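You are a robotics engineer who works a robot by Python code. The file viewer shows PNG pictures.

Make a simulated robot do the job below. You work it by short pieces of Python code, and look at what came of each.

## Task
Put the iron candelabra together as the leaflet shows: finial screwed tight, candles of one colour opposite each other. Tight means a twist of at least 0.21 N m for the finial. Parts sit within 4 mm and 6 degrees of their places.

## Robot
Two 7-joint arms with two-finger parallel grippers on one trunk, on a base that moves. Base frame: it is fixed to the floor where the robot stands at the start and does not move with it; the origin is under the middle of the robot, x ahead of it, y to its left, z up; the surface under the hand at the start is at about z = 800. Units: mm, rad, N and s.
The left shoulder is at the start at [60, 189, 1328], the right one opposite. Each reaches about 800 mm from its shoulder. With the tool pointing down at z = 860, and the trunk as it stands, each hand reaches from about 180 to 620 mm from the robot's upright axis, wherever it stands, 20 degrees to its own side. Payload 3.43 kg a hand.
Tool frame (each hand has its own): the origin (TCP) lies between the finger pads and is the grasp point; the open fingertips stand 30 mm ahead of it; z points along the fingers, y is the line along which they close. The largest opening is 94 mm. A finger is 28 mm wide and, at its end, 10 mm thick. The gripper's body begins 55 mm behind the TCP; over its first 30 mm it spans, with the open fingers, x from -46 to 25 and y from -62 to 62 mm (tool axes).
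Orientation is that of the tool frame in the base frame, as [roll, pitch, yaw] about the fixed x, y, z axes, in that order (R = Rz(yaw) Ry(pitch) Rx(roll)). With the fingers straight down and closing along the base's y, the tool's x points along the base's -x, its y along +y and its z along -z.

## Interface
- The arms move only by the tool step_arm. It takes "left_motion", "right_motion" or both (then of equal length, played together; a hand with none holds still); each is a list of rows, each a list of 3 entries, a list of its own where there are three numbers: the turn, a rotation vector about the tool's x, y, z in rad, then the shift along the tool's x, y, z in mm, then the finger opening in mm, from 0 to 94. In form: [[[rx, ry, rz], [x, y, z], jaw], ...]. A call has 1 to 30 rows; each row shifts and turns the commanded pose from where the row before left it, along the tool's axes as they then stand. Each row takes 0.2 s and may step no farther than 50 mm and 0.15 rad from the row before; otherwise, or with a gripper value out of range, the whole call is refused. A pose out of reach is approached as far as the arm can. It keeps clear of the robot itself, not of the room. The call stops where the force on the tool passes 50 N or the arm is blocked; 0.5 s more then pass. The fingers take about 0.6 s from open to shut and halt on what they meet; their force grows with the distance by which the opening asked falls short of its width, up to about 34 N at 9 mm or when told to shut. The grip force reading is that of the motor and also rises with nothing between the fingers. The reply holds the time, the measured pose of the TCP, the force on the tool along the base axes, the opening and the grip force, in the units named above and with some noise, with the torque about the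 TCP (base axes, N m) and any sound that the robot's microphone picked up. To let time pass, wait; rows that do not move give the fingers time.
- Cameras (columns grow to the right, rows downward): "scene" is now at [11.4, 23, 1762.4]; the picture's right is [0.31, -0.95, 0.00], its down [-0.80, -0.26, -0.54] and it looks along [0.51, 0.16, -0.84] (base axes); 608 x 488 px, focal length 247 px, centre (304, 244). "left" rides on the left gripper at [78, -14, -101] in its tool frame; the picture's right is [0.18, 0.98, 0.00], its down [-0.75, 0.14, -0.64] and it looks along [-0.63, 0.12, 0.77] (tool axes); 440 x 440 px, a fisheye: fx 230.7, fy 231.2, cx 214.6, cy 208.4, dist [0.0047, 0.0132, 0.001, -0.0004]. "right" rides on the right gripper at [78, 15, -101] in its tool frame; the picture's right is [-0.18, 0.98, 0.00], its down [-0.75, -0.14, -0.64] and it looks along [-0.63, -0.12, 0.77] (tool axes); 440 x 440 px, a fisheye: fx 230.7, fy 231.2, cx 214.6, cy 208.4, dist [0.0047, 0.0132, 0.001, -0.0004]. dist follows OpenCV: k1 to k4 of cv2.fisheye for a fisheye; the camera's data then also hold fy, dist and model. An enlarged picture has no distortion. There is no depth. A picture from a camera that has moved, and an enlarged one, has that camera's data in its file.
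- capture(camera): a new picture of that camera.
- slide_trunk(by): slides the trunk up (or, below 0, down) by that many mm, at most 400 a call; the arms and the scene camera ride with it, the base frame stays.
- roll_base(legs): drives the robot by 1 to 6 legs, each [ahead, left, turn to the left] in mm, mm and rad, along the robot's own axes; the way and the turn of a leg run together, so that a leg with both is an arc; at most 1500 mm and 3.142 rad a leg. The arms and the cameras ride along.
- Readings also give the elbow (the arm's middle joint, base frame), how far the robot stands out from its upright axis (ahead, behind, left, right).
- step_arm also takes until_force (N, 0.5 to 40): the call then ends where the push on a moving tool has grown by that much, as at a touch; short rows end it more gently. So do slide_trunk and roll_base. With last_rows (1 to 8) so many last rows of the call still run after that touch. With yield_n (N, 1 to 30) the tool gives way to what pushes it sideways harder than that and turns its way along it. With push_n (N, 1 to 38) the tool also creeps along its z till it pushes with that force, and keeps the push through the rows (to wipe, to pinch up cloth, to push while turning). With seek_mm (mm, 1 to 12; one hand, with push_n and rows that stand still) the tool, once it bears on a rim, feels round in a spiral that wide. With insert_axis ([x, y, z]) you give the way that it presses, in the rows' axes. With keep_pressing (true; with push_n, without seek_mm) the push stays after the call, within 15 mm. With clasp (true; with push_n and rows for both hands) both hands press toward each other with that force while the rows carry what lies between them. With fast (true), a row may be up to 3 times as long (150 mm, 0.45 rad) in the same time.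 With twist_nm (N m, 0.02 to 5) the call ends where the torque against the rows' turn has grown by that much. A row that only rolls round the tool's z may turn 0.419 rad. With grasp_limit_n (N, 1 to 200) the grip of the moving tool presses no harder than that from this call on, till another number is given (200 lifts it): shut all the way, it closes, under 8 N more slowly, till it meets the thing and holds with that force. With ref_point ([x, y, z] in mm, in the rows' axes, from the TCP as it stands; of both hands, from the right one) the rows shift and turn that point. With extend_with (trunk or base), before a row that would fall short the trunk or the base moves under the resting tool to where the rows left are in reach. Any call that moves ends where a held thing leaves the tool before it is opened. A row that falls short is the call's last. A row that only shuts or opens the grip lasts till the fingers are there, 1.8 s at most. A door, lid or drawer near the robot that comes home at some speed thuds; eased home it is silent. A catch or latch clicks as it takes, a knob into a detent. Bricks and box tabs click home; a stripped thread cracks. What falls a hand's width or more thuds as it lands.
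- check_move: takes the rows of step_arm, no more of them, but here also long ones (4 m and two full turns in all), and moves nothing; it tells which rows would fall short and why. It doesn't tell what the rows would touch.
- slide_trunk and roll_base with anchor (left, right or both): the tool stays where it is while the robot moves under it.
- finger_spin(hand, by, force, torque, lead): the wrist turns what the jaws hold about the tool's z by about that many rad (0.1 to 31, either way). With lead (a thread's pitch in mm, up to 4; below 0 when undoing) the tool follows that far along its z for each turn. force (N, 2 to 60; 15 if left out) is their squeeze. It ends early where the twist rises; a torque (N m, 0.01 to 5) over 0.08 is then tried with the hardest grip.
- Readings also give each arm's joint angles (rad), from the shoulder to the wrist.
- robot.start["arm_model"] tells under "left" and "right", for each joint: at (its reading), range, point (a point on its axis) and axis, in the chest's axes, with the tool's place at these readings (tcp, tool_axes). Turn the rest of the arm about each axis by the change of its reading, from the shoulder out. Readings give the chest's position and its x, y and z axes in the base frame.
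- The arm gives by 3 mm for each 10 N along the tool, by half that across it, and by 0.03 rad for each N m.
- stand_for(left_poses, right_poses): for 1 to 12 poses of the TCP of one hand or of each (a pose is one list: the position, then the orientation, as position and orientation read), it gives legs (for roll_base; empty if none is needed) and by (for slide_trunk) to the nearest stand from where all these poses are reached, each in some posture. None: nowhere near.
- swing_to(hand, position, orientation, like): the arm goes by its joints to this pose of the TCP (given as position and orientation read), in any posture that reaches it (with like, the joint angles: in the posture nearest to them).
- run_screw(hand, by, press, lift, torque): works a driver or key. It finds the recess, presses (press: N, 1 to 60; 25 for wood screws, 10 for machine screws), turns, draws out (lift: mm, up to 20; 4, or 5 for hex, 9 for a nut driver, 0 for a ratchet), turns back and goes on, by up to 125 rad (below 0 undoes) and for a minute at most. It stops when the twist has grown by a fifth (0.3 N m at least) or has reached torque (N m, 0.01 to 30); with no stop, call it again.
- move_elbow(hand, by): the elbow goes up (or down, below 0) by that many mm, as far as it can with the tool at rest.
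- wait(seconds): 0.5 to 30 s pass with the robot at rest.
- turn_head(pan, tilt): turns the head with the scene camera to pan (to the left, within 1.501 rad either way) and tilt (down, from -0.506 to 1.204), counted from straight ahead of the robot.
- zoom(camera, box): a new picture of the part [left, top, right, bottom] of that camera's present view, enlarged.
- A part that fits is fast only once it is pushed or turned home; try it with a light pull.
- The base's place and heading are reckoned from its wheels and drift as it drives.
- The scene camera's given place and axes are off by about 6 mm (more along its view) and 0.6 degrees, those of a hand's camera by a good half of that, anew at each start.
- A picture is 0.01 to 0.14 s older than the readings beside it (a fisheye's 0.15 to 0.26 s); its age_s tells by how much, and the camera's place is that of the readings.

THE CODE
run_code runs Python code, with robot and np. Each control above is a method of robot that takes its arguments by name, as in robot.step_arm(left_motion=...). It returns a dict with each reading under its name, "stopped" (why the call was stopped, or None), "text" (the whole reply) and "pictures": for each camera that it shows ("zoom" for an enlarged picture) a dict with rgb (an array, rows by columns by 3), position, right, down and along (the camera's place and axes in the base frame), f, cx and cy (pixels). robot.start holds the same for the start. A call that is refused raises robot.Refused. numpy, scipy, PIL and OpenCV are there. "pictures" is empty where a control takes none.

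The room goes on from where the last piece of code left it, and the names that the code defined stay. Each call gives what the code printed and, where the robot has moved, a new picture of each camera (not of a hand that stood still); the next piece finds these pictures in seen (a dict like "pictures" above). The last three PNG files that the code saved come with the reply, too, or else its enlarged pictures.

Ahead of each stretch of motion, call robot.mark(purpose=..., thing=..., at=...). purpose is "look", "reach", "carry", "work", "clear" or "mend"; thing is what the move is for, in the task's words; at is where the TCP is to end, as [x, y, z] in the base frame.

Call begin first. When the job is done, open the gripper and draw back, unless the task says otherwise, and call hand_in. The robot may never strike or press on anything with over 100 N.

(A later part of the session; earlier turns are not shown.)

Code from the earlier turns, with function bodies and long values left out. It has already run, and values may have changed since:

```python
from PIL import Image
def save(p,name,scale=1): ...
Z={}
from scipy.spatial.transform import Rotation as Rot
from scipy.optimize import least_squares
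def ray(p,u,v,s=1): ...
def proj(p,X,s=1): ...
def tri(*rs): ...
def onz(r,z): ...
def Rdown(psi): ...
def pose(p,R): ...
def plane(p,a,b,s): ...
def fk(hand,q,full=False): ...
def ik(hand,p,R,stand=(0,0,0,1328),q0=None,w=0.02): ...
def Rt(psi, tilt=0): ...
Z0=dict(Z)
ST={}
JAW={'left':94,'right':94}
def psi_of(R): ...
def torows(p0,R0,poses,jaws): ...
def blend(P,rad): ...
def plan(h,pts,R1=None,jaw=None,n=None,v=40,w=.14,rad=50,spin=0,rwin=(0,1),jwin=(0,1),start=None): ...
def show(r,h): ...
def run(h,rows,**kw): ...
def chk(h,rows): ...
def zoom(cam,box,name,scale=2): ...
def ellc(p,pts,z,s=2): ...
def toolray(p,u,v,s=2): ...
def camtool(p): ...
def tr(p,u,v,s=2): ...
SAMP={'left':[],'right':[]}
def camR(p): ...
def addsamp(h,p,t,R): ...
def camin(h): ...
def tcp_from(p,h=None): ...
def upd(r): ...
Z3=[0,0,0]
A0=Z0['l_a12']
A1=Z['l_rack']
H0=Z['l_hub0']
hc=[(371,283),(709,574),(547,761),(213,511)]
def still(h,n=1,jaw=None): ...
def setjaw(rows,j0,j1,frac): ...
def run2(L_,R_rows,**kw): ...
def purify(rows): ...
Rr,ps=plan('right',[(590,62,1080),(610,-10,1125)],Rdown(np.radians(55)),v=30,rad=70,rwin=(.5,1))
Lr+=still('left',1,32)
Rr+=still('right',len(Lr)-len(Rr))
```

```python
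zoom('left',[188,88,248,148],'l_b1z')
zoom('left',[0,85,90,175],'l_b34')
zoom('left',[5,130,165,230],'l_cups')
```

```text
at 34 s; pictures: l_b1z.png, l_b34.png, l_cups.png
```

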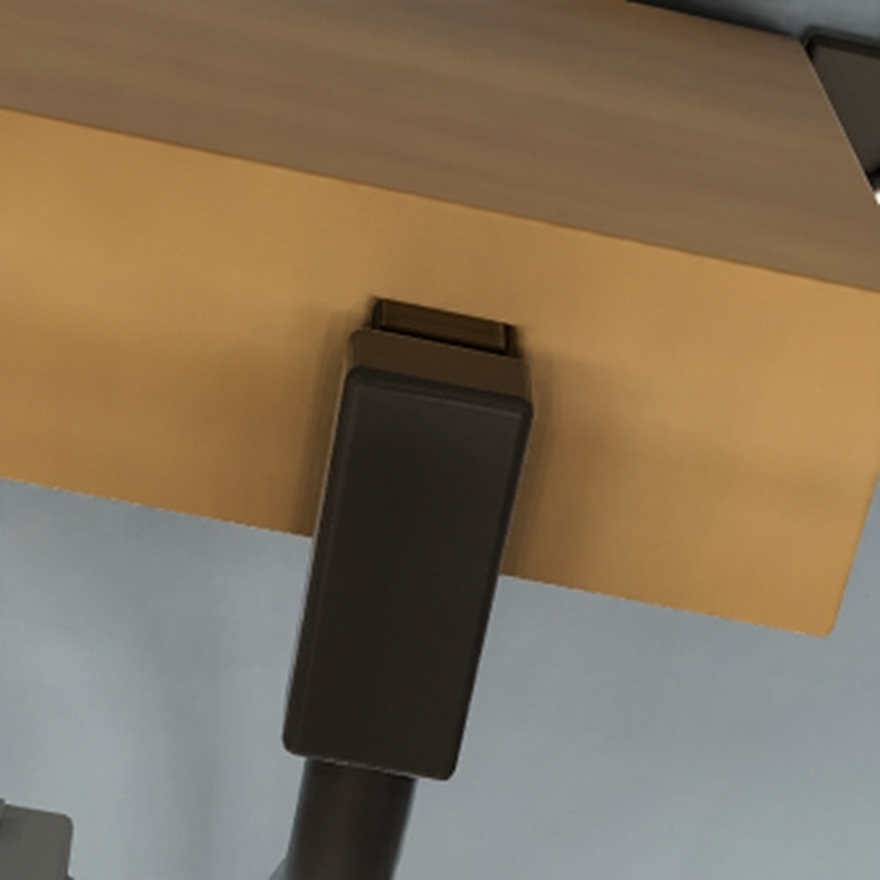

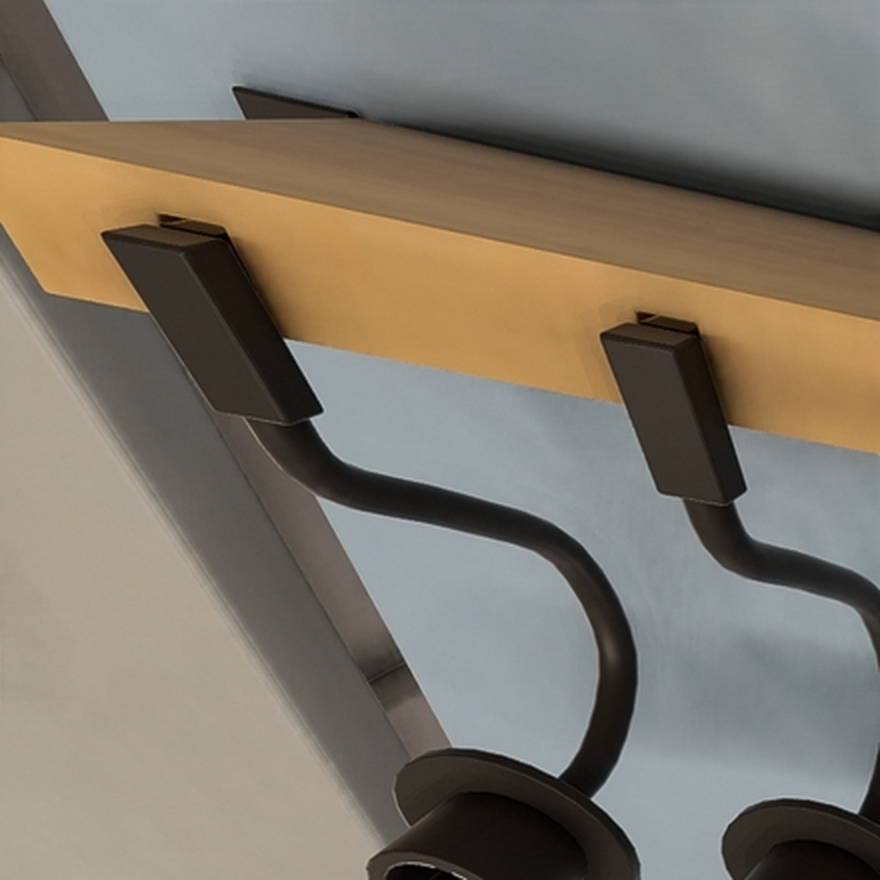

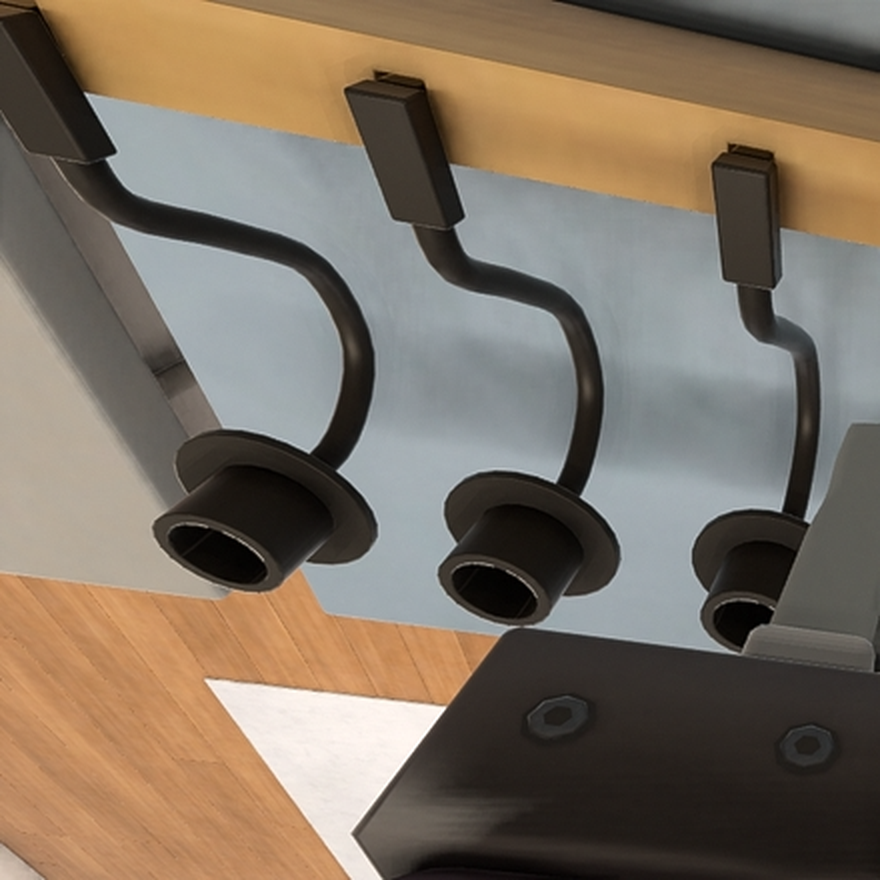

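```python
B=Z['l_b1'];Bz=Z['l_b1z'];B34=Z['l_b34'];BC=Z['l_cups']
for nm,a,b in [('rackFR',(175,511),(635,291)),('rackNR',(174,373),(594,436)),('screw',(161,461),(630,258)),('tabF',(129,522),(692,197)),('tabN',(126,394),(654,324))]:
    print(nm,tri(ray(A1,*a,2),ray(B,*b,2)))
for a,b in [((284,473),(533,403)),((337,479),(347,367)),((289,302),(454,781)),((344,308),(282,750))]:
    print('bar',tri(ray(A1,*a,2),ray(Bz,*b,2)))
o,Q=camin('left');Ml=Q.as_matrix().T
def trl(p,u,v,s=2,h='left'):
    o,Q=camin(h);d=Q.apply(np.array([(u/s-p['cx'])/p['f'],(v/s-p['cy'])/p['f'],1]));return o,d/np.linalg.norm(d)
LD0=Z0['l_disc'];LA0=Z0['l_arms']
print('tip -y near',tri((o+[0,47.05,0],trl(LD0,519,768)[1]),(o+[0,16.05,0],trl(B,264,514)[1])))
print('tip +y near',tri((o-[0,47.05,0],trl(LA0,355,633)[1]),(o-[0,16.05,0],trl(B,555,568)[1])))
print('tip +y far',tri((o-[0,47.05,0],trl(LA0,296,764)[1]),(o-[0,16.05,0],trl(B,499,762)[1])))
print(o,len(SAMP['left']))
zoom('left',[325,150,373,198],'l_disc2')
```

```text
rackFR (array([502.  , 413.01, 827.58]), array([1.97, 1.97]))
rackNR (array([478.54, 412.77, 837.17]), array([1.56, 1.56]))
screw (array([489.99, 395.9 , 738.64]), array([2.45, 2.45]))
tabF (array([505.49, 386.9 , 737.81]), array([3.23, 3.23]))
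tabN (array([478.69, 386.35, 745.99]), array([2.71, 2.71]))
bar (array([490.11, 440.68, 837.92]), array([0.4, 0.4]))
bar (array([488.74, 454.12, 837.01]), array([0.59, 0.59]))
bar (array([463.29, 439.37, 847.46]), array([0.31, 0.31]))
bar (array([461.83, 452.28, 846.49]), array([0.66, 0.66]))
tip -y near (array([18.11, -2.04, 32.72]), array([0.03, 0.03]))
tip +y near (array([19.15, -0.44, 29.88]), array([0.02, 0.02]))
tip +y far (array([-8.48, -0.36, 30.31]), array([0.18, 0.18]))
[  78.87  -13.31 -101.03] 5
at 34 s; pictures: l_disc2.png
```

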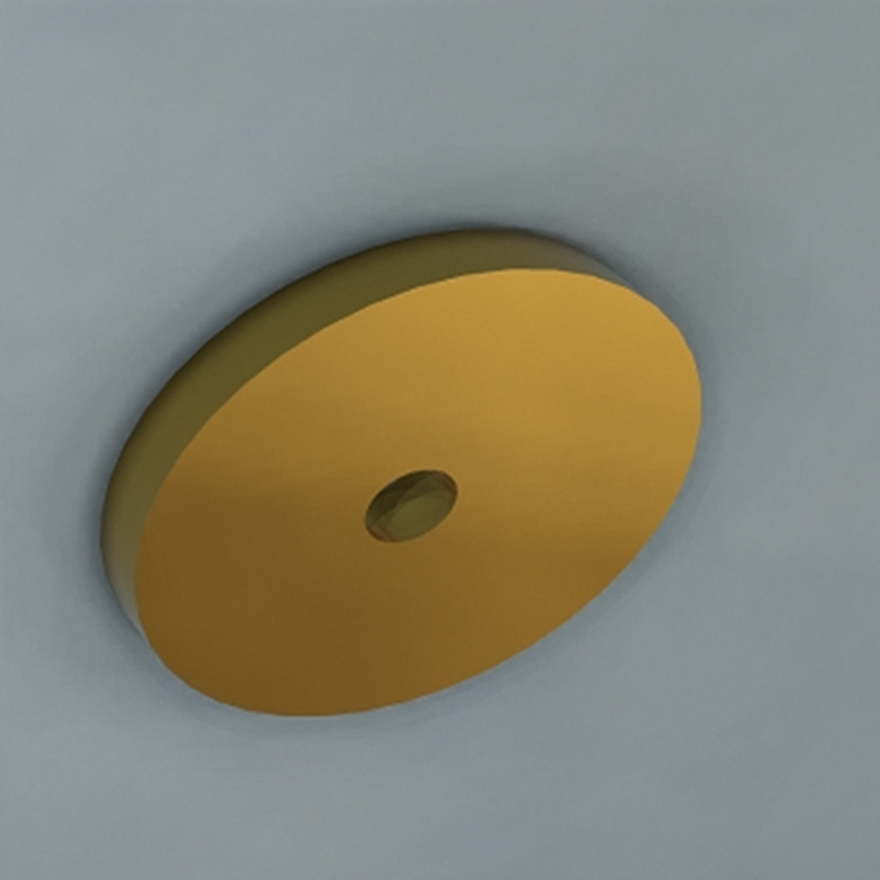

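```python
for k in Z0: Z0[k]['old']=True
LD1=Z['l_disc'];LD2=Z['l_disc2']
OBL={
 'rackFR':[(A0,191,507),(A1,175,511),(B,635,291)],
 'rackNR':[(A0,203,420),(A1,174,373),(B,594,436)],
 'screw':[(A0,140,324),(A1,161,461),(B,630,258)],
 'tabF':[(A0,99,358),(A1,129,522),(B,692,197)],
 'tabN':[(A0,108,268),(A1,126,394),(B,654,324)],
 'disc':[(LD0,475,466),(LD1,400,271),(LD2,411,506)],
 'b1a':[(A0,306,504),(A1,284,473),(Bz,533,403)],
 'b1b':[(A0,353,507),(A1,337,479),(Bz,348,367)],
 'b1c':[(A0,320,386),(A1,289,302),(Bz,454,781)],
 'b1d':[(A0,371,392),(A1,344,308),(Bz,282,750)],
 'cup3':[(LA0,519,437),(BC,487,592)],
 'cup4':[(LA0,675,457),(BC,214,554)],
 'rackNL':[(LA0,592,658),(B34,46,292)],
}
FING=[(LD0,519,768,14,-47.05),(B,264,514,14,-16.05),(LA0,355,633,14,47.05),(B,555,568,14,16.05),(LA0,296,764,-14,47.05),(B,499,762,-14,16.05)]
CORR={'left':np.zeros(6),'right':np.zeros(6)}
def cpic(p,h,c=None):
    """picture with its camera pose corrected (c: shift and turn in the tool frame)"""
    c=CORR[h] if c is None else c
    t,R=tcp_from(p,h);o,Q=camin(h);Rc=(R*Rot.from_rotvec(c[3:])*Q).as_matrix()
    q={k:v for k,v in p.items() if k!='rgb'};q.update(position=t+R.apply(o+c[:3]),right=Rc[:,0],down=Rc[:,1],along=Rc[:,2]);return q
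def ba(h,OB,FING,verbose=True):
    names=list(OB);X0=np.array([tri(*[ray(p,u,v,2) for p,u,v in OB[n]][:2])[0] for n in names])
    pics={id(p):p for n in names for p,_,_ in OB[n]};pics.update({id(f[0]):f[0] for f in FING})
    T={i:tcp_from(p,h) for i,p in pics.items()};o,Q=camin(h)
    def pr(p,Xt,c):
        x=(Rot.from_rotvec(c[3:])*Q).inv().apply(Xt-o-c[:3]);return np.array([p['cx']+p['f']*x[0]/x[2],p['cy']+p['f']*x[1]/x[2]])*2,np.linalg.norm(x)
    def f(x):
        c=x[:6];d=x[6:9];fg=x[9:12];X=x[12:].reshape(-1,3);res=[]
        for n,P in zip(names,X):
            for p,u,v in OB[n]:
                Pp=P
                if p.get('old'): Pp=Rot.from_euler('z',d[2]).apply(P-[230,110,0])+[230+d[0],110+d[1],0]
                t,R=T[id(p)];uv,dist=pr(p,R.inv().apply(Pp-t),c);res+=list((uv-[u,v])/(2+p['f']*2*.0006))
        for p,u,v,fx,fy in FING:
            uv,_=pr(p,np.array([np.sign(fx)*fg[0],fy+np.sign(fy)*fg[1],fg[2]]),c);res+=list((uv-[u,v])/2.5)
        res+=list(c[:3]/4)+list(c[3:]/.008)+[d[0]/5,d[1]/5,d[2]/.01,(fg[0]-13.8)/.5,fg[1]/1,(fg[2]-29)/1]
        return np.array(res)
    s=least_squares(f,np.r_[np.zeros(9),14,0,29,X0.ravel()],loss='soft_l1',x_scale='jac')
    cov=np.linalg.inv(s.jac.T@s.jac);sd=np.sqrt(np.diag(cov))
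    print('corr',s.x[:3],np.degrees(s.x[3:6]),'sd',sd[:3],np.degrees(sd[3:6]),'drift',s.x[6:8],np.degrees(s.x[8]),'finger',s.x[9:12],'rms',np.sqrt(np.mean(s.fun**2)),np.abs(s.fun).max())
    Xs=dict(zip(names,s.x[12:].reshape(-1,3)))
    if verbose:
        for n in names: print(n,Xs[n])
    return s.x[:6],Xs,s
c,Xs,s=ba('left',OBL,FING);CORR['left']=c
print(np.round(s.fun,1))
```

```text
corr [-3.42  0.74 -2.26] [ 0.01 -0.42 -0.11] sd [0.66 0.41 1.16] [0.07 0.12 0.18] drift [ 0.12 -1.27] 0.25088909598887404 finger [14.01  1.   29.12] rms 0.38012177299865574 1.072769861524743
rackFR [508.95 422.47 881.4 ]
rackNR [487.81 420.68 881.55]
screw [499.28 408.93 812.58]
tabF [511.78 400.88 808.82]
tabN [488.49 398.95 808.84]
disc [450.39 236.65 815.13]
b1a [499.11 445.47 890.19]
b1b [497.99 456.63 889.58]
b1c [473.58 442.94 886.62]
b1d [472.59 454.42 886.58]
cup3 [368.88 580.42 902.56]
cup4 [364.06 648.18 902.51]
rackNL [467.3  682.5  882.22]
[ 0.  -0.1  0.3  0.2  0.2  0.1 -0.2 -0.   0.   0.1 -0.1  0.1 -0.  -0.2  0.   0.5 -0.   0.3  0.   0.  -0.1 -0.  -0.1 -0.1 -0.2  0.  -0.2  0.1 -0.3  0.  -0.4
 -0.1  0.6 -0.   0.2  0.2 -0.5  0.  -0.3  0.1 -0.3  0.   0.7 -0.1 -0.2  0.1  0.1  0.  -0.1  0.6 -0.7 -1.1 -0.3 -0.4  0.8  0.2  0.2 -0.4  0.3 -0.2  0.9  0.5
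  0.5 -0.  -0.2 -0.1 -0.1  0.  -0.5 -0.7 -0.1  0.  -0.2  0.1  0.6  0.5 -0.6 -0.1  0.6 -0.2 -0.8  0.5  0.3 -0.4 -0.9  0.2 -0.6  0.  -0.9 -0.2  0.  -0.3  0.4
  0.4  1.   0.1]
at 34 s; pictures: none, as the robot has not moved
```

```python
Rg=Rt(np.radians(184.8),np.radians(-6.5));zg=Rg.apply([0,0,1])
G1=np.array([479.1,449.5,910.2])
rows,ps=plan('left',[G1-zg*25,G1-zg*7],Rg,v=14,rad=15,rwin=(0,.7))
rows=setjaw(rows,32,22,.1)+still('left',1,22)
print(len(rows),chk('left',rows))
r=run('left',rows)
zoom('left',[165,115,265,215],'l_b1c')
```

```text
6 every row is in reach
left t 36.9 p [478.87 449.69 915.77] psi -175.16 zax [0.1133, 0.0097, -0.9935] F [-0.3, 0.7, -0.3] T [0.0, -0.03, 0.0] w 22.0 0.1 stopped None q [0.731, 0.321, 1.576, 1.244, 2.513, 0.115, -0.014]
    left joints allow a turn about the tool's z of: [3.316, -3.316]
at 37 s; pictures: scene, left, l_b1c.png
```

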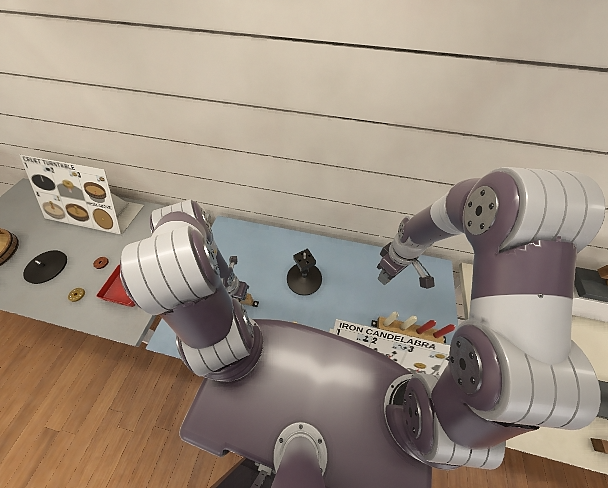

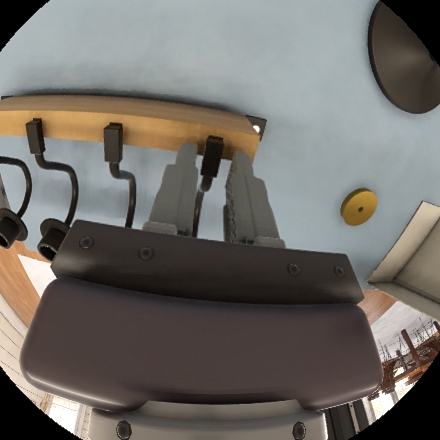

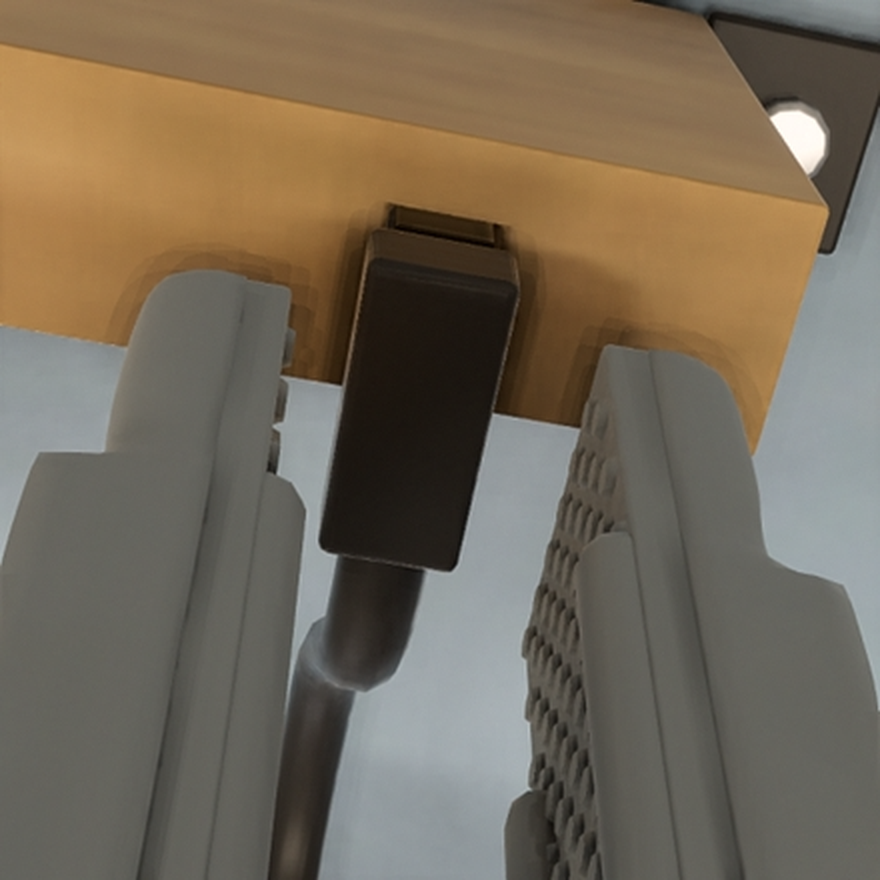

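```python
Bc=Z['l_b1c']
OBL['rackFR'].append((Bc,828,207));OBL['screw'].append((Bc,799,140))
OBL['b1a'].append((Bc,519,281));OBL['b1b'].append((Bc,369,256));OBL['b1c'].append((Bc,456,573));OBL['b1d'].append((Bc,319,549))
zz=zoom('left',[334,183,382,231],'l_disc3')
FING+=[(Bc,291,286,14,-11),(Bc,606,346,14,11)]
c,Xs,s=ba('left',OBL,FING);CORR['left']=c
t,R=ST['left']
for n in('b1a','b1b','b1c','b1d','rackFR','rackNR'): print(n,R.inv().apply(Xs[n]-t))
```

```text
corr [-3.03  1.35 -8.39] [ 0.11 -0.43 -0.03] sd [0.6  0.36 2.67] [0.07 0.11 0.18] drift [ 2.4  -1.23] 0.3070049491220109 finger [14.    1.03 23.2 ] rms 1.3958977370838126 5.8008773843345125
rackFR [508.38 422.37 883.66]
rackNR [487.18 420.04 884.77]
screw [498.91 408.51 813.6 ]
tabF [511.41 399.98 811.06]
tabN [487.86 398.11 811.26]
disc [449.34 234.48 818.17]
b1a [498.57 445.48 892.68]
b1b [497.51 456.56 892.2 ]
b1c [472.76 442.93 889.35]
b1d [471.84 454.36 889.33]
cup3 [367.32 581.63 906.96]
cup4 [363.01 649.65 907.4 ]
rackNL [467.23 684.37 886.95]
b1a [16.52  5.86 25.13]
b1b [16.35 -5.28 25.59]
b1c [-9.62  6.21 25.49]
b1d [-9.57 -5.25 25.51]
rackFR [23.27 29.71 34.98]
rackNR [ 2.22 30.25 31.45]
at 37 s; pictures: l_disc3.png
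```

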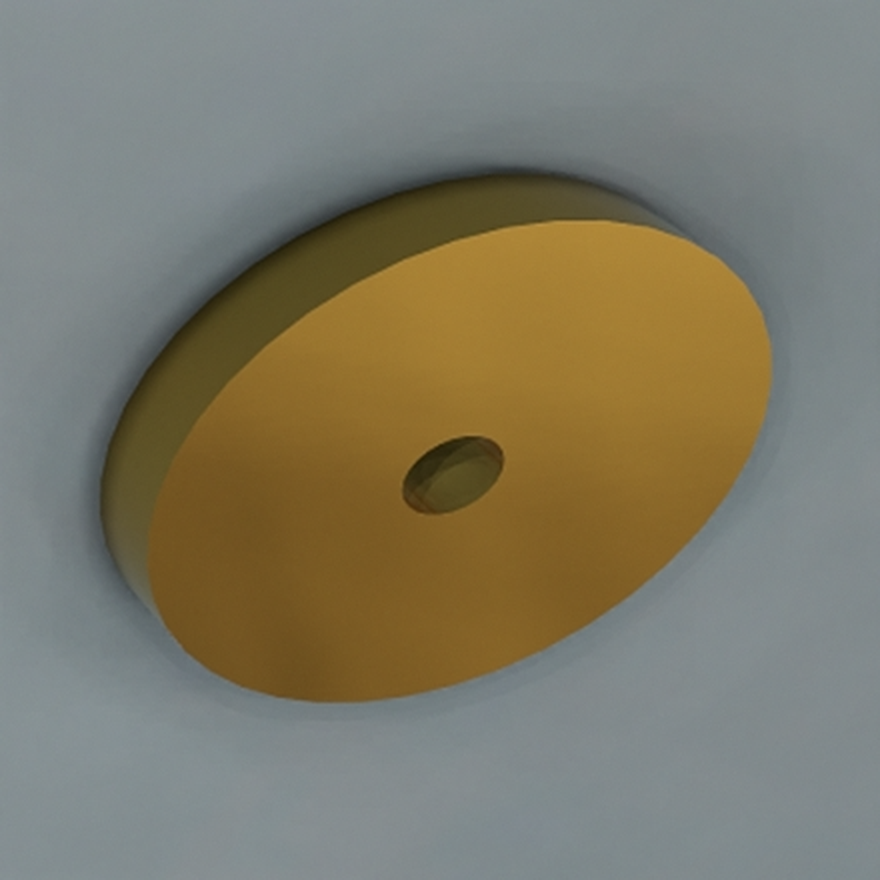

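```python
rows=[[Z3,[0,0.4,3],22],[Z3,[0,0,2],22]]+[[Z3,[0,0,1],22] for _ in range(9)]
r=run('left',rows,until_force=3)
zoom('left',[165,115,265,215],'l_b1d')
```

```text
left t 39.9 p [480.03 448.84 903.5 ] psi -175.16 zax [0.1141, 0.0093, -0.9934] F [-0.5, 0.3, 0.4] T [0.01, 0.0, 0.0] w 22.0 0.0 stopped stopped in row 11 (left hand): the force on the tool changed by as much as was asked; the commanded pose now lies on the row's line, as far along as the tool got q [0.728, 0.365, 1.599, 1.178, 2.52, 0.117, -0.017]
    left joints allow a turn about the tool's z of: [3.316, -3.316]
    stopped in row 11 (left hand): the force on the tool changed by as much as was asked; the commanded pose now lies on the row's line, as far along as the tool got
at 40 s; pictures: scene, left, l_b1d.png
```

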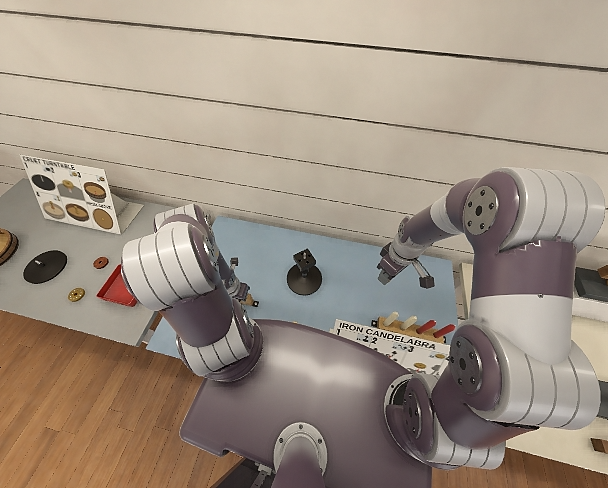

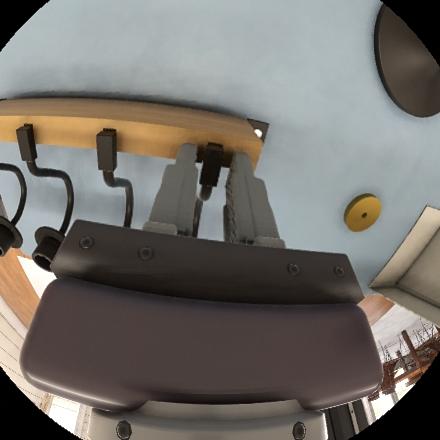

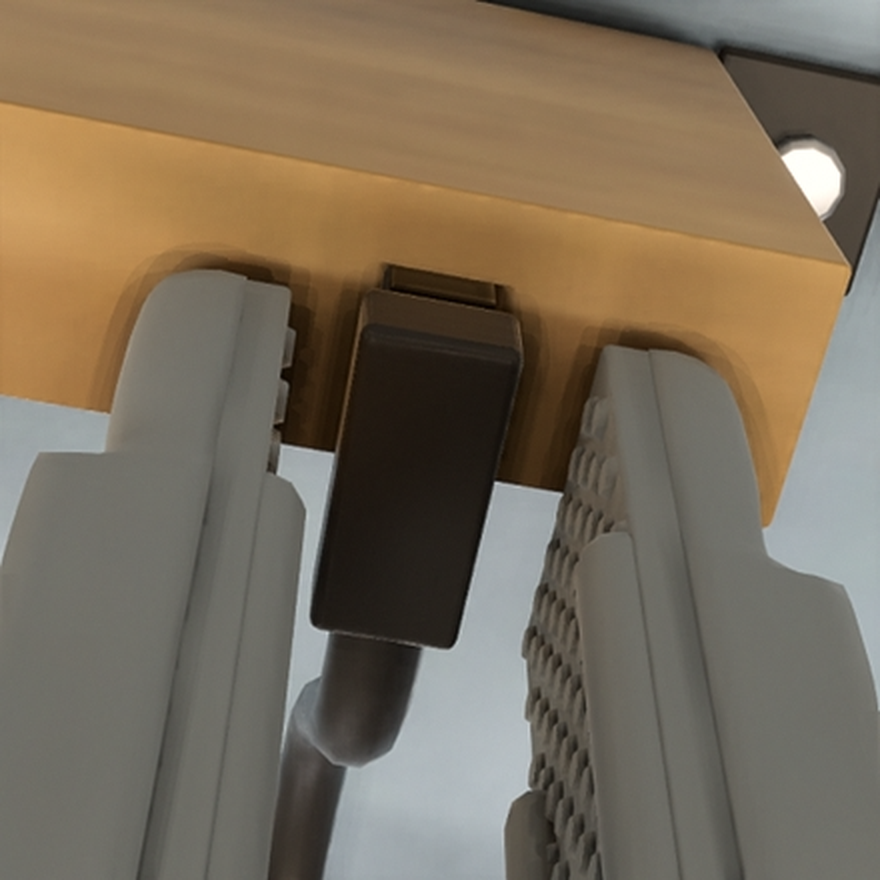

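```python
GP1=ST['left']
r=run('left',[[Z3,[0,0,-0.5],22],[Z3,Z3,0],[Z3,Z3,0]])
zoom('left',[165,115,265,215],'l_b1e')
if 8<r['left_width']<13:
    robot.mark(purpose='carry',thing='first candelabra arm',at=[640,283,1008])
    t,R=ST['left'];up=R.inv().apply([0,0,1]);d=(up+np.array([0,0,-1]))/2
    r=run('left',[[Z3,list(d*k),0] for k in (2,4,7,10,10,6,0)],until_force=12)
    zoom('left',[165,115,265,215],'l_b1f')
```

```text
left t 40.7 p [480.54 448.84 903.89] psi -175.15 zax [0.114, 0.0104, -0.9934] F [-1.2, 1.4, 0.9] T [0.08, 0.0, 0.0] w 11.4 34.1 stopped None q [0.726, 0.361, 1.602, 1.176, 2.524, 0.115, -0.017]
    left joints allow a turn about the tool's z of: [3.316, -3.316]
left t 42.8 p [478.16 447.64 943.5 ] psi -175.11 zax [0.1169, 0.012, -0.9931] F [0.9, 0.1, -1.2] T [0.05, -0.1, -0.01] w 11.4 34.3 stopped None q [0.733, 0.218, 1.518, 1.398, 2.475, 0.113, 0.024]
    left joints allow a turn about the tool's z of: [3.84, -3.316]
at 43 s; pictures: scene, left, l_b1e.png, l_b1f.png
```

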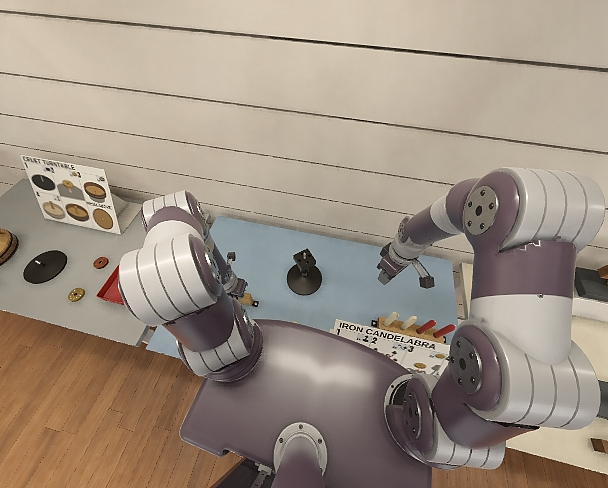

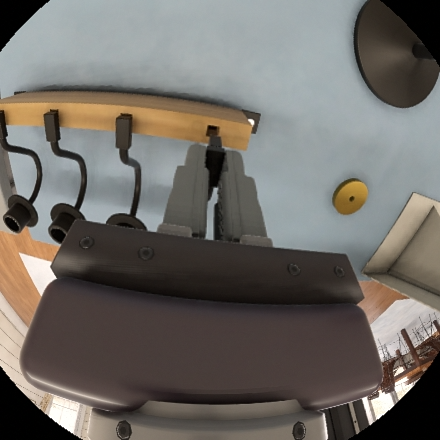

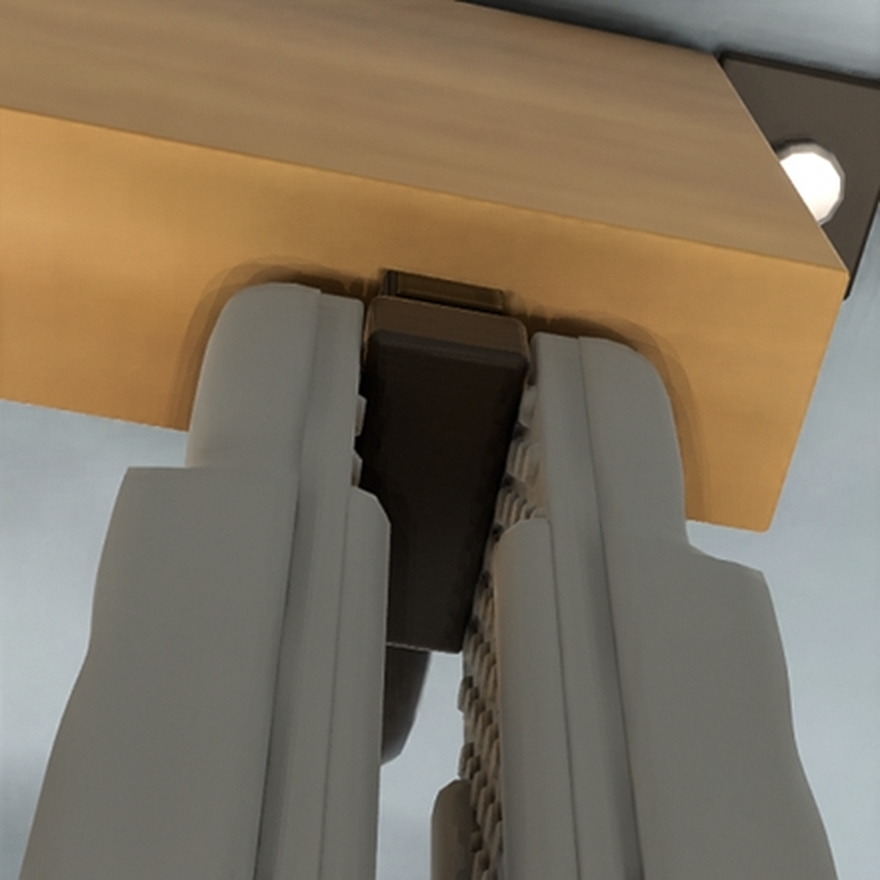

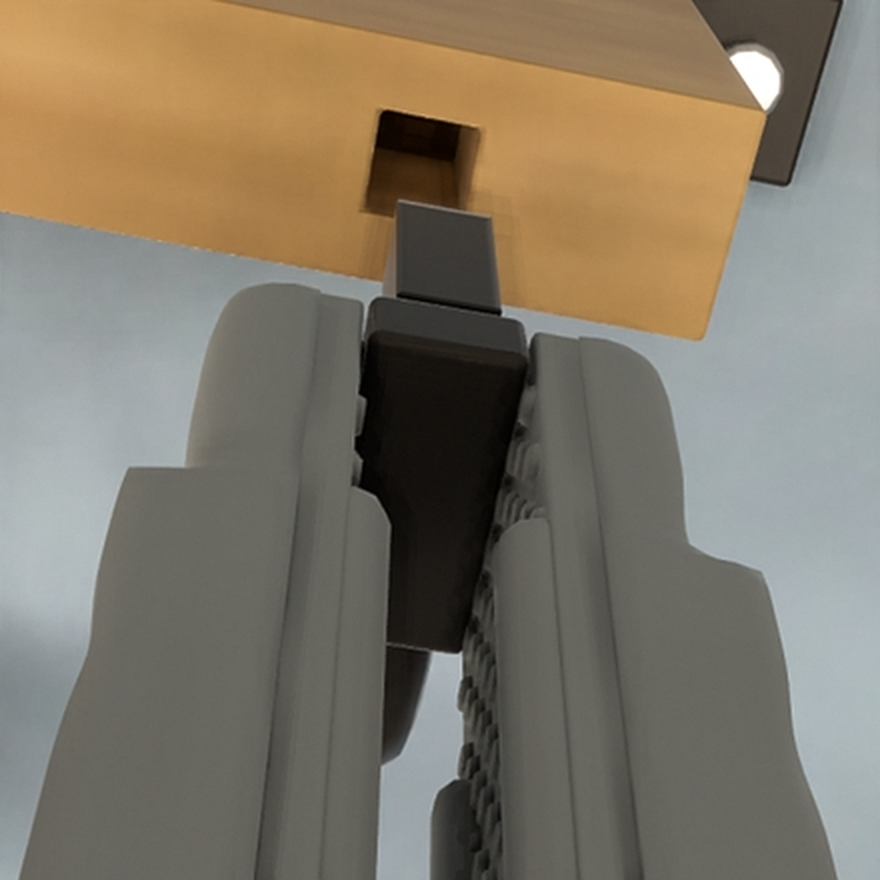

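```python
Bd=Z['l_b1d'];Be=Z['l_b1e'];Bf=Z['l_b1f'];LD3=Z['l_disc3']
OBL['disc'].append((LD3,453,475))
OBL['rackFR']+=[(Bd,851,265),(Bf,766,110)];OBL['rackNR']+=[(Bd,768,528),(Bf,704,340)];OBL['screw']+=[(Bd,811,178),(Bf,753,77)]
OBL['b1a'].append((Bd,524,356));OBL['b1b'].append((Bd,360,327));OBL['b1c'].append((Bd,455,649));OBL['b1d'].append((Bd,309,626))
FING+=[(Bf,363,301,14,-5.7),(Bf,535,334,14,5.7)]
def ba(h,OB,FING,extra=None,verbose=True,sp=.6,sr=.002):
    names=list(OB);X0=np.array([tri(*[ray(cpic(p,h),u,v,2) for p,u,v in OB[n]])[0] for n in names])
    pics={id(p):p for n in names for p,_,_ in OB[n]}
    key={i:tuple(np.round(p['position'],1)) for i,p in pics.items()};views=sorted(set(key.values()));vi={i:views.index(key[i]) for i in pics}
    T={i:tcp_from(p,h) for i,p in pics.items()};o,Q=camin(h);nv=len(views)
    def f(x):
        c=x[:6];d=x[6:9];fg=x[9:12];E=x[12:12+6*nv].reshape(-1,6);X=x[12+6*nv:].reshape(-1,3);res=[]
        Mc=(Rot.from_rotvec(c[3:])*Q).as_matrix();oc=o+c[:3]
        TT={i:(T[i][0]+E[vi[i],:3],(Rot.from_rotvec(E[vi[i],3:])*T[i][1]).as_matrix()) for i in pics}
        Rd=Rot.from_euler('z',d[2]).as_matrix()
        def pr(p,Xt):
            y=(Xt-oc)@Mc;return np.array([p['cx']+p['f']*y[0]/y[2],p['cy']+p['f']*y[1]/y[2]])*2
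        for n,P in zip(names,X):
            for p,u,v in OB[n]:
                Pp=Rd@(P-[230,110,0])+[230+d[0],110+d[1],0] if p.get('old') else P
                t,R=TT[id(p)];res+=list((pr(p,(Pp-t)@R)-[u,v])/2.)
        for p,u,v,fx,fy in FING:
            res+=list((pr(p,np.array([np.sign(fx)*fg[0],fy+np.sign(fy)*fg[1],fg[2]]))-[u,v])/2.5)
        res+=list(c[:3]/4)+list(c[3:]/.008)+[d[0]/5,d[1]/5,d[2]/.01,(fg[0]-13.8)/.5,fg[1]/1,(fg[2]-29)/.5]
        res+=list((E[:,:3]/sp).ravel())+list((E[:,3:]/sr).ravel())
        if extra: res+=list(extra(dict(zip(names,X)),TT))
        return np.array(res)
    s=least_squares(f,np.r_[CORR[h],0,0,0,14,0,29,np.zeros(6*nv),X0.ravel()],loss='soft_l1',x_scale='jac')
    sd=np.sqrt(np.diag(np.linalg.pinv(s.jac.T@s.jac)))
    print('corr',s.x[:3],np.degrees(s.x[3:6]),'sd',sd[:3],np.degrees(sd[3:6]),'drift',s.x[6:8],np.degrees(s.x[8]),'finger',s.x[9:12],'rms',np.sqrt(np.mean(s.fun**2)),np.abs(s.fun).max())
    E=s.x[12:12+6*nv].reshape(-1,6);Xs=dict(zip(names,s.x[12+6*nv:].reshape(-1,3)))
    if verbose:
        for v,e in zip(views,E): print(np.array(v),e[:3],np.degrees(e[3:]))
        for n in names: print(n,Xs[n])
    return s.x[:6],Xs,s
def ex(X,TT):
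    t,R=TT[id(Bd)];return [(((X['rackNR']-t)@R)[2]-30)/.5,(X['rackNR'][2]-X['rackFR'][2])/.2,(X['rackNR'][2]-X['rackNL'][2])/.3,(X['tabF'][2]-X['tabN'][2])/.2]
c,Xs,s=ba('left',OBL,FING,ex);CORR['left']=c
```

```text
corr [-2.59  1.17 -1.27] [ 0.05 -0.53 -0.1 ] sd [0.56 0.32 0.92] [0.09 0.14 0.16] drift [ 2.86 -0.07] 0.19810033124856763 finger [13.94  0.86 29.63] rms 0.6512620129956329 3.4277866138646917
[ 283.1  369.3 1286.6] [-0.04  0.    0.39] [-0.01  0.   -0.01]
[ 513.1  476.7 1286.6] [-0.07  0.06  0.02] [ 0.03 -0.02 -0.01]
[ 542.3  466.6 1052.5] [ 0.27  0.17 -0.25] [-0.03  0.03 -0.01]
[ 544.1  468.8 1025.1] [-0.24 -0.98 -0.03] [ 0.02 -0.    0.05]
[ 544.9  468.  1012.6] [ 0.11 -0.16  0.8 ] [ 0.    0.04 -0.03]
[ 552.7  469.3 1066.7] [-0.03  0.66 -2.06] [-0.02 -0.07  0.01]
rackFR [508.8  422.28 875.47]
rackNR [487.26 420.43 875.47]
screw [499.61 408.12 805.5 ]
tabF [511.78 400.31 802.17]
tabN [488.18 398.36 802.17]
disc [449.66 234.06 808.73]
b1a [498.91 445.4  884.37]
b1b [497.74 456.88 883.77]
b1c [472.88 442.87 880.84]
b1d [471.92 454.62 880.83]
cup3 [366.57 582.54 897.08]
cup4 [361.89 651.1  897.22]
rackNL [466.29 687.12 875.54]
at 43 s; pictures: none, as the robot has not moved
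```

```python
def tray(p,u,v,h='left',s=2):
    c=CORR[h];o,Q=camin(h);d=(Rot.from_rotvec(c[3:])*Q).apply(np.array([(u/s-p['cx'])/p['f'],(v/s-p['cy'])/p['f'],1]));return o+c[:3],d/np.linalg.norm(d)
def onax(r,k,val): o,d=r;return o+d*(val-o[k])/d[k]
t,R=tcp_from(Be,'left')
for n in('b1a','b1b','b1c','b1d'): print(n,R.inv().apply(Xs[n]-t))
print('bar top end',[onax(tray(Bf,*uv),2,23) for uv in[(365,334),(528,361)]])
print('bar bottom end',[onax(tray(Bf,*uv),0,17) for uv in[(372,298),(523,322)]])
for xp in (15,16,17):
    print(xp,[onax(tray(Bf,*uv),0,xp) for uv in [(398,297),(501,313),(398,200),(491,217)]])
print('rack hole',[onz(ray(cpic(Bf,'left'),*uv,2),875.5) for uv in [(381,109),(483,127),(362,210)]])
Hc=cpic(H0,'left')
for z in (974,976,978,980):
    P=np.array([onz(ray(Hc,*c,2),z) for c in hc]);print(z,P.mean(0),np.round([np.linalg.norm(P[i]-P[i-1]) for i in range(4)],2),np.degrees(np.arctan2(*(P[3]+P[2]-P[0]-P[1])[[1,0]])))
```

```text
b1a [15.46  4.96 21.55]
b1b [15.2  -6.58 22.14]
b1c [-10.92   5.28  22.06]
b1d [-10.89  -6.51  22.08]
bar top end [array([14.66, -6.36, 23.  ]), array([14.79,  5.48, 23.  ])]
bar bottom end [array([17.  , -6.27, 23.95]), array([17.  ,  4.67, 24.43])]
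15 [array([15.  , -4.15, 29.2 ]), array([15.  ,  3.62, 29.61]), array([15.  , -4.46, 47.02]), array([15.  ,  3.22, 47.07])]
16 [array([16.  , -4.28, 27.03]), array([16.  ,  3.35, 27.43]), array([16.  , -4.59, 44.55]), array([16.  ,  2.96, 44.6 ])]
17 [array([17.  , -4.42, 24.85]), array([17.  ,  3.08, 25.25]), array([17.  , -4.73, 42.08]), array([17.  ,  2.7 , 42.13])]
rack hole [array([499.36, 455.81, 875.5 ]), array([500.29, 446.46, 875.5 ]), array([490.16, 455.23, 875.5 ])]
974 [663.65 252.89 974.  ] [62.88 61.55 62.3  62.43] -42.35032438316596
976 [662.7  254.32 976.  ] [62.48 61.16 61.9  62.03] -42.350324383166026
978 [661.75 255.76 978.  ] [62.08 60.76 61.51 61.63] -42.350324383165976
980 [660.8  257.19 980.  ] [61.68 60.37 61.11 61.24] -42.35032438316602
at 43 s; pictures: none, as the robot has not moved
```

```python
HUB=np.array([662,255.5,977.5]);HYAW=47.65
def target(al,peg,h,hub=None):
    hub=HUB if hub is None else hub
    R=Rdown(np.radians(al));hole=hub+20*np.array([np.cos(np.radians(al)),np.sin(np.radians(al)),0])
    return hole+[0,0,h]-R.apply(peg),R
PEG=np.array([11.1,-0.5,47.])
T1,R1=target(HYAW+90,PEG,8);print(T1)
rows,ps=plan('left',[(480,445,1065),T1+[0,0,35],T1],R1,v=32,w=.12,rad=[70,30],rwin=(.1,.85))
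rows+=still('left',2)
print(len(rows),chk('left',rows))
```

```text
[ 638.68  276.08 1032.5 ]
16 left hand would fall short: row 9 (row 9: the arm can't take that pose from this posture; short by 17.0 mm and 0.052 rad; another posture of the arm reaches the last pose; with extend_with the robot looks for a place from which the rows are in reach)
at 43 s; pictures: scene
```

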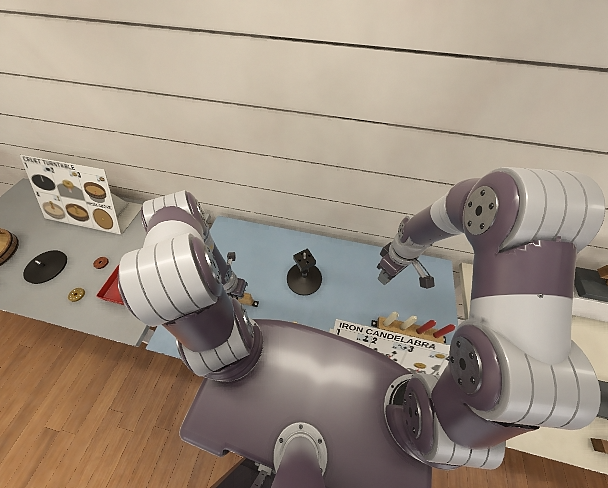

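```python
def plan(h,pts,R1=None,n=None,v=40,w=.14,rad=50,spin=0,rwin=(0,1),twin=None,start=None):
    p0,R0=start or ST[h]; R1=R0 if R1 is None else R1; twin=twin or rwin
    C=blend([p0]+list(pts),rad);s=np.r_[0,np.cumsum(np.linalg.norm(np.diff(C,axis=0),axis=1))];Ltot=s[-1]
    dpsi=(psi_of(R1)-psi_of(R0)+np.pi)%(2*np.pi)-np.pi+2*np.pi*spin
    rem=((Rot.from_euler('z',dpsi)*R0).inv()*R1).as_rotvec()
    def ease(t,a=.2):
        t=np.clip(t,0,1);k=1/(1-a)
        return np.where(t<a,k*t*t/(2*a),np.where(t>1-a,1-k*(1-t)**2/(2*a),k*(t-a/2)))
    for N in ([n] if n else range(2,200)):
        T=np.arange(1,N+1)/N;U=ease(T)
        P=np.c_[[np.interp(U*Ltot,s,C[:,k]) for k in range(3)]].T
        Wr=ease((T-rwin[0])/(rwin[1]-rwin[0]),.1);Wt=ease((T-twin[0])/(twin[1]-twin[0]),.15)
        poses=[(P[i],Rot.from_euler('z',dpsi*Wr[i])*R0*Rot.from_rotvec(rem*Wt[i])) for i in range(N)]
        rows=torows(p0,R0,poses,[JAW[h]]*N)
        if n or (max(np.linalg.norm(x[1]) for x in rows)<=v and max(np.linalg.norm(x[0]) for x in rows)<=w): break
    return rows,poses
for rw,tw in [((.1,.7),(.65,.9)),((.1,.6),(.7,.95)),((0,.5),(.6,.9)),((.1,.8),(0,.2))]:
    rows,ps=plan('left',[(480,445,1065),T1+[0,0,35],T1],R1,v=32,w=.12,rad=[70,30],rwin=rw,twin=tw)
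    print(rw,tw,len(rows),chk('left',rows+still('left',2)))
```

```text
(0.1, 0.7) (0.65, 0.9) 14 every row is in reach
(0.1, 0.6) (0.7, 0.95) 16 every row is in reach
(0, 0.5) (0.6, 0.9) 16 every row is in reach
(0.1, 0.8) (0, 0.2) 14 left hand would fall short: row 9, 10, 11 (row 9: joint 5 at its end (1 is at the shoulder); short by 28.0 mm and 0.087 rad; another posture of the arm reaches the last pose; with extend_with the robot looks for a place from which the rows are in reach)
at 43 s; pictures: scene
```

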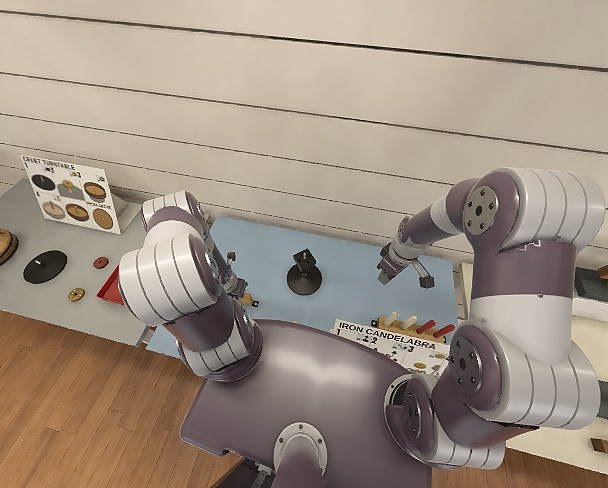

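```python
T1h=T1+[0,0,4]
rows,ps=plan('left',[(480,445,1065),T1+[0,0,38],T1h],R1,n=17,rad=[70,30],rwin=(.1,.65),twin=(.62,.9))
rows+=still('left',2)
print(chk('left',rows))
r=run('left',rows)
zoom('left',[150,80,280,210],'l_h1')
```

```text
every row is in reach
left t 47.5 p [ 639.5   276.79 1036.27] psi 137.26 zax [-0.0024, 0.0034, -1.0] F [0.0, 0.4, -2.0] T [-0.1, -0.11, -0.04] w 11.4 34.1 stopped None q [-0.054, 0.981, -0.209, 2.19, -0.01, 0.18, 2.47]
    left joints allow a turn about the tool's z of: [5.411, -0.524]
at 48 s; pictures: scene, left, l_h1.png
```

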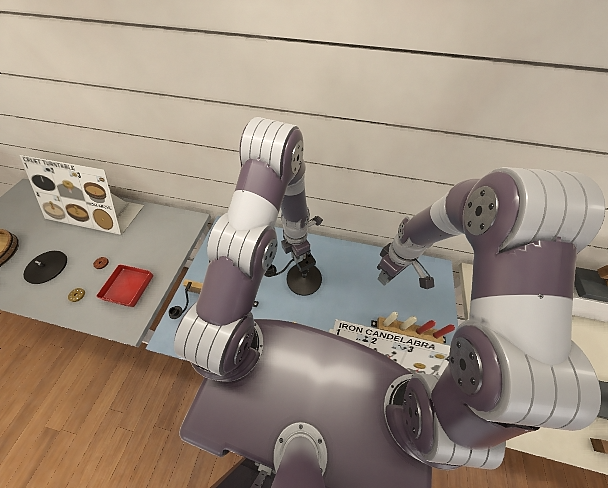

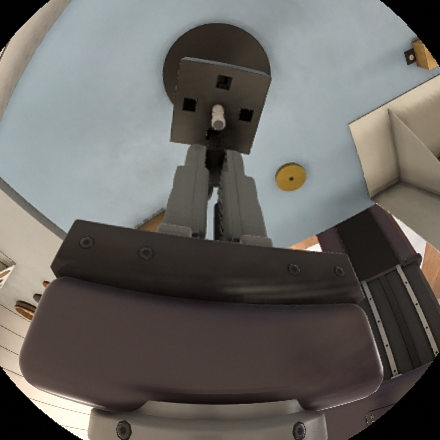

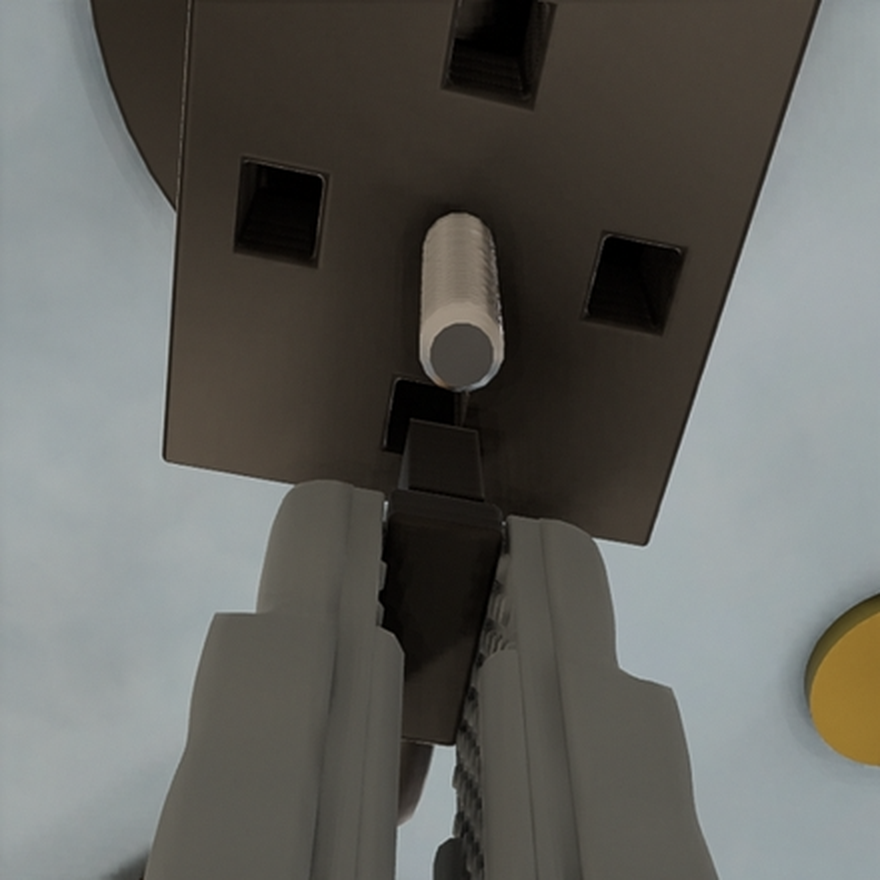

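```python
def gam(p,name,g=.55,s=2):
    im=(255*(p['rgb']/255.)**g).astype(np.uint8);Image.fromarray(im).resize((im.shape[1]*s,im.shape[0]*s),Image.LANCZOS).save(name)
H1=Z['l_h1']
H1a=zoom('left',[168,50,278,160],'l_h1a');gam(H1a,'l_h1a.png')
H1b=zoom('left',[192,112,240,160],'l_h1b');gam(H1b,'l_h1b.png')
zoom('left',[268,154,314,200],'l_disc4')
```

```text
at 48 s; pictures: l_h1a.png, l_h1b.png, l_disc4.png
```

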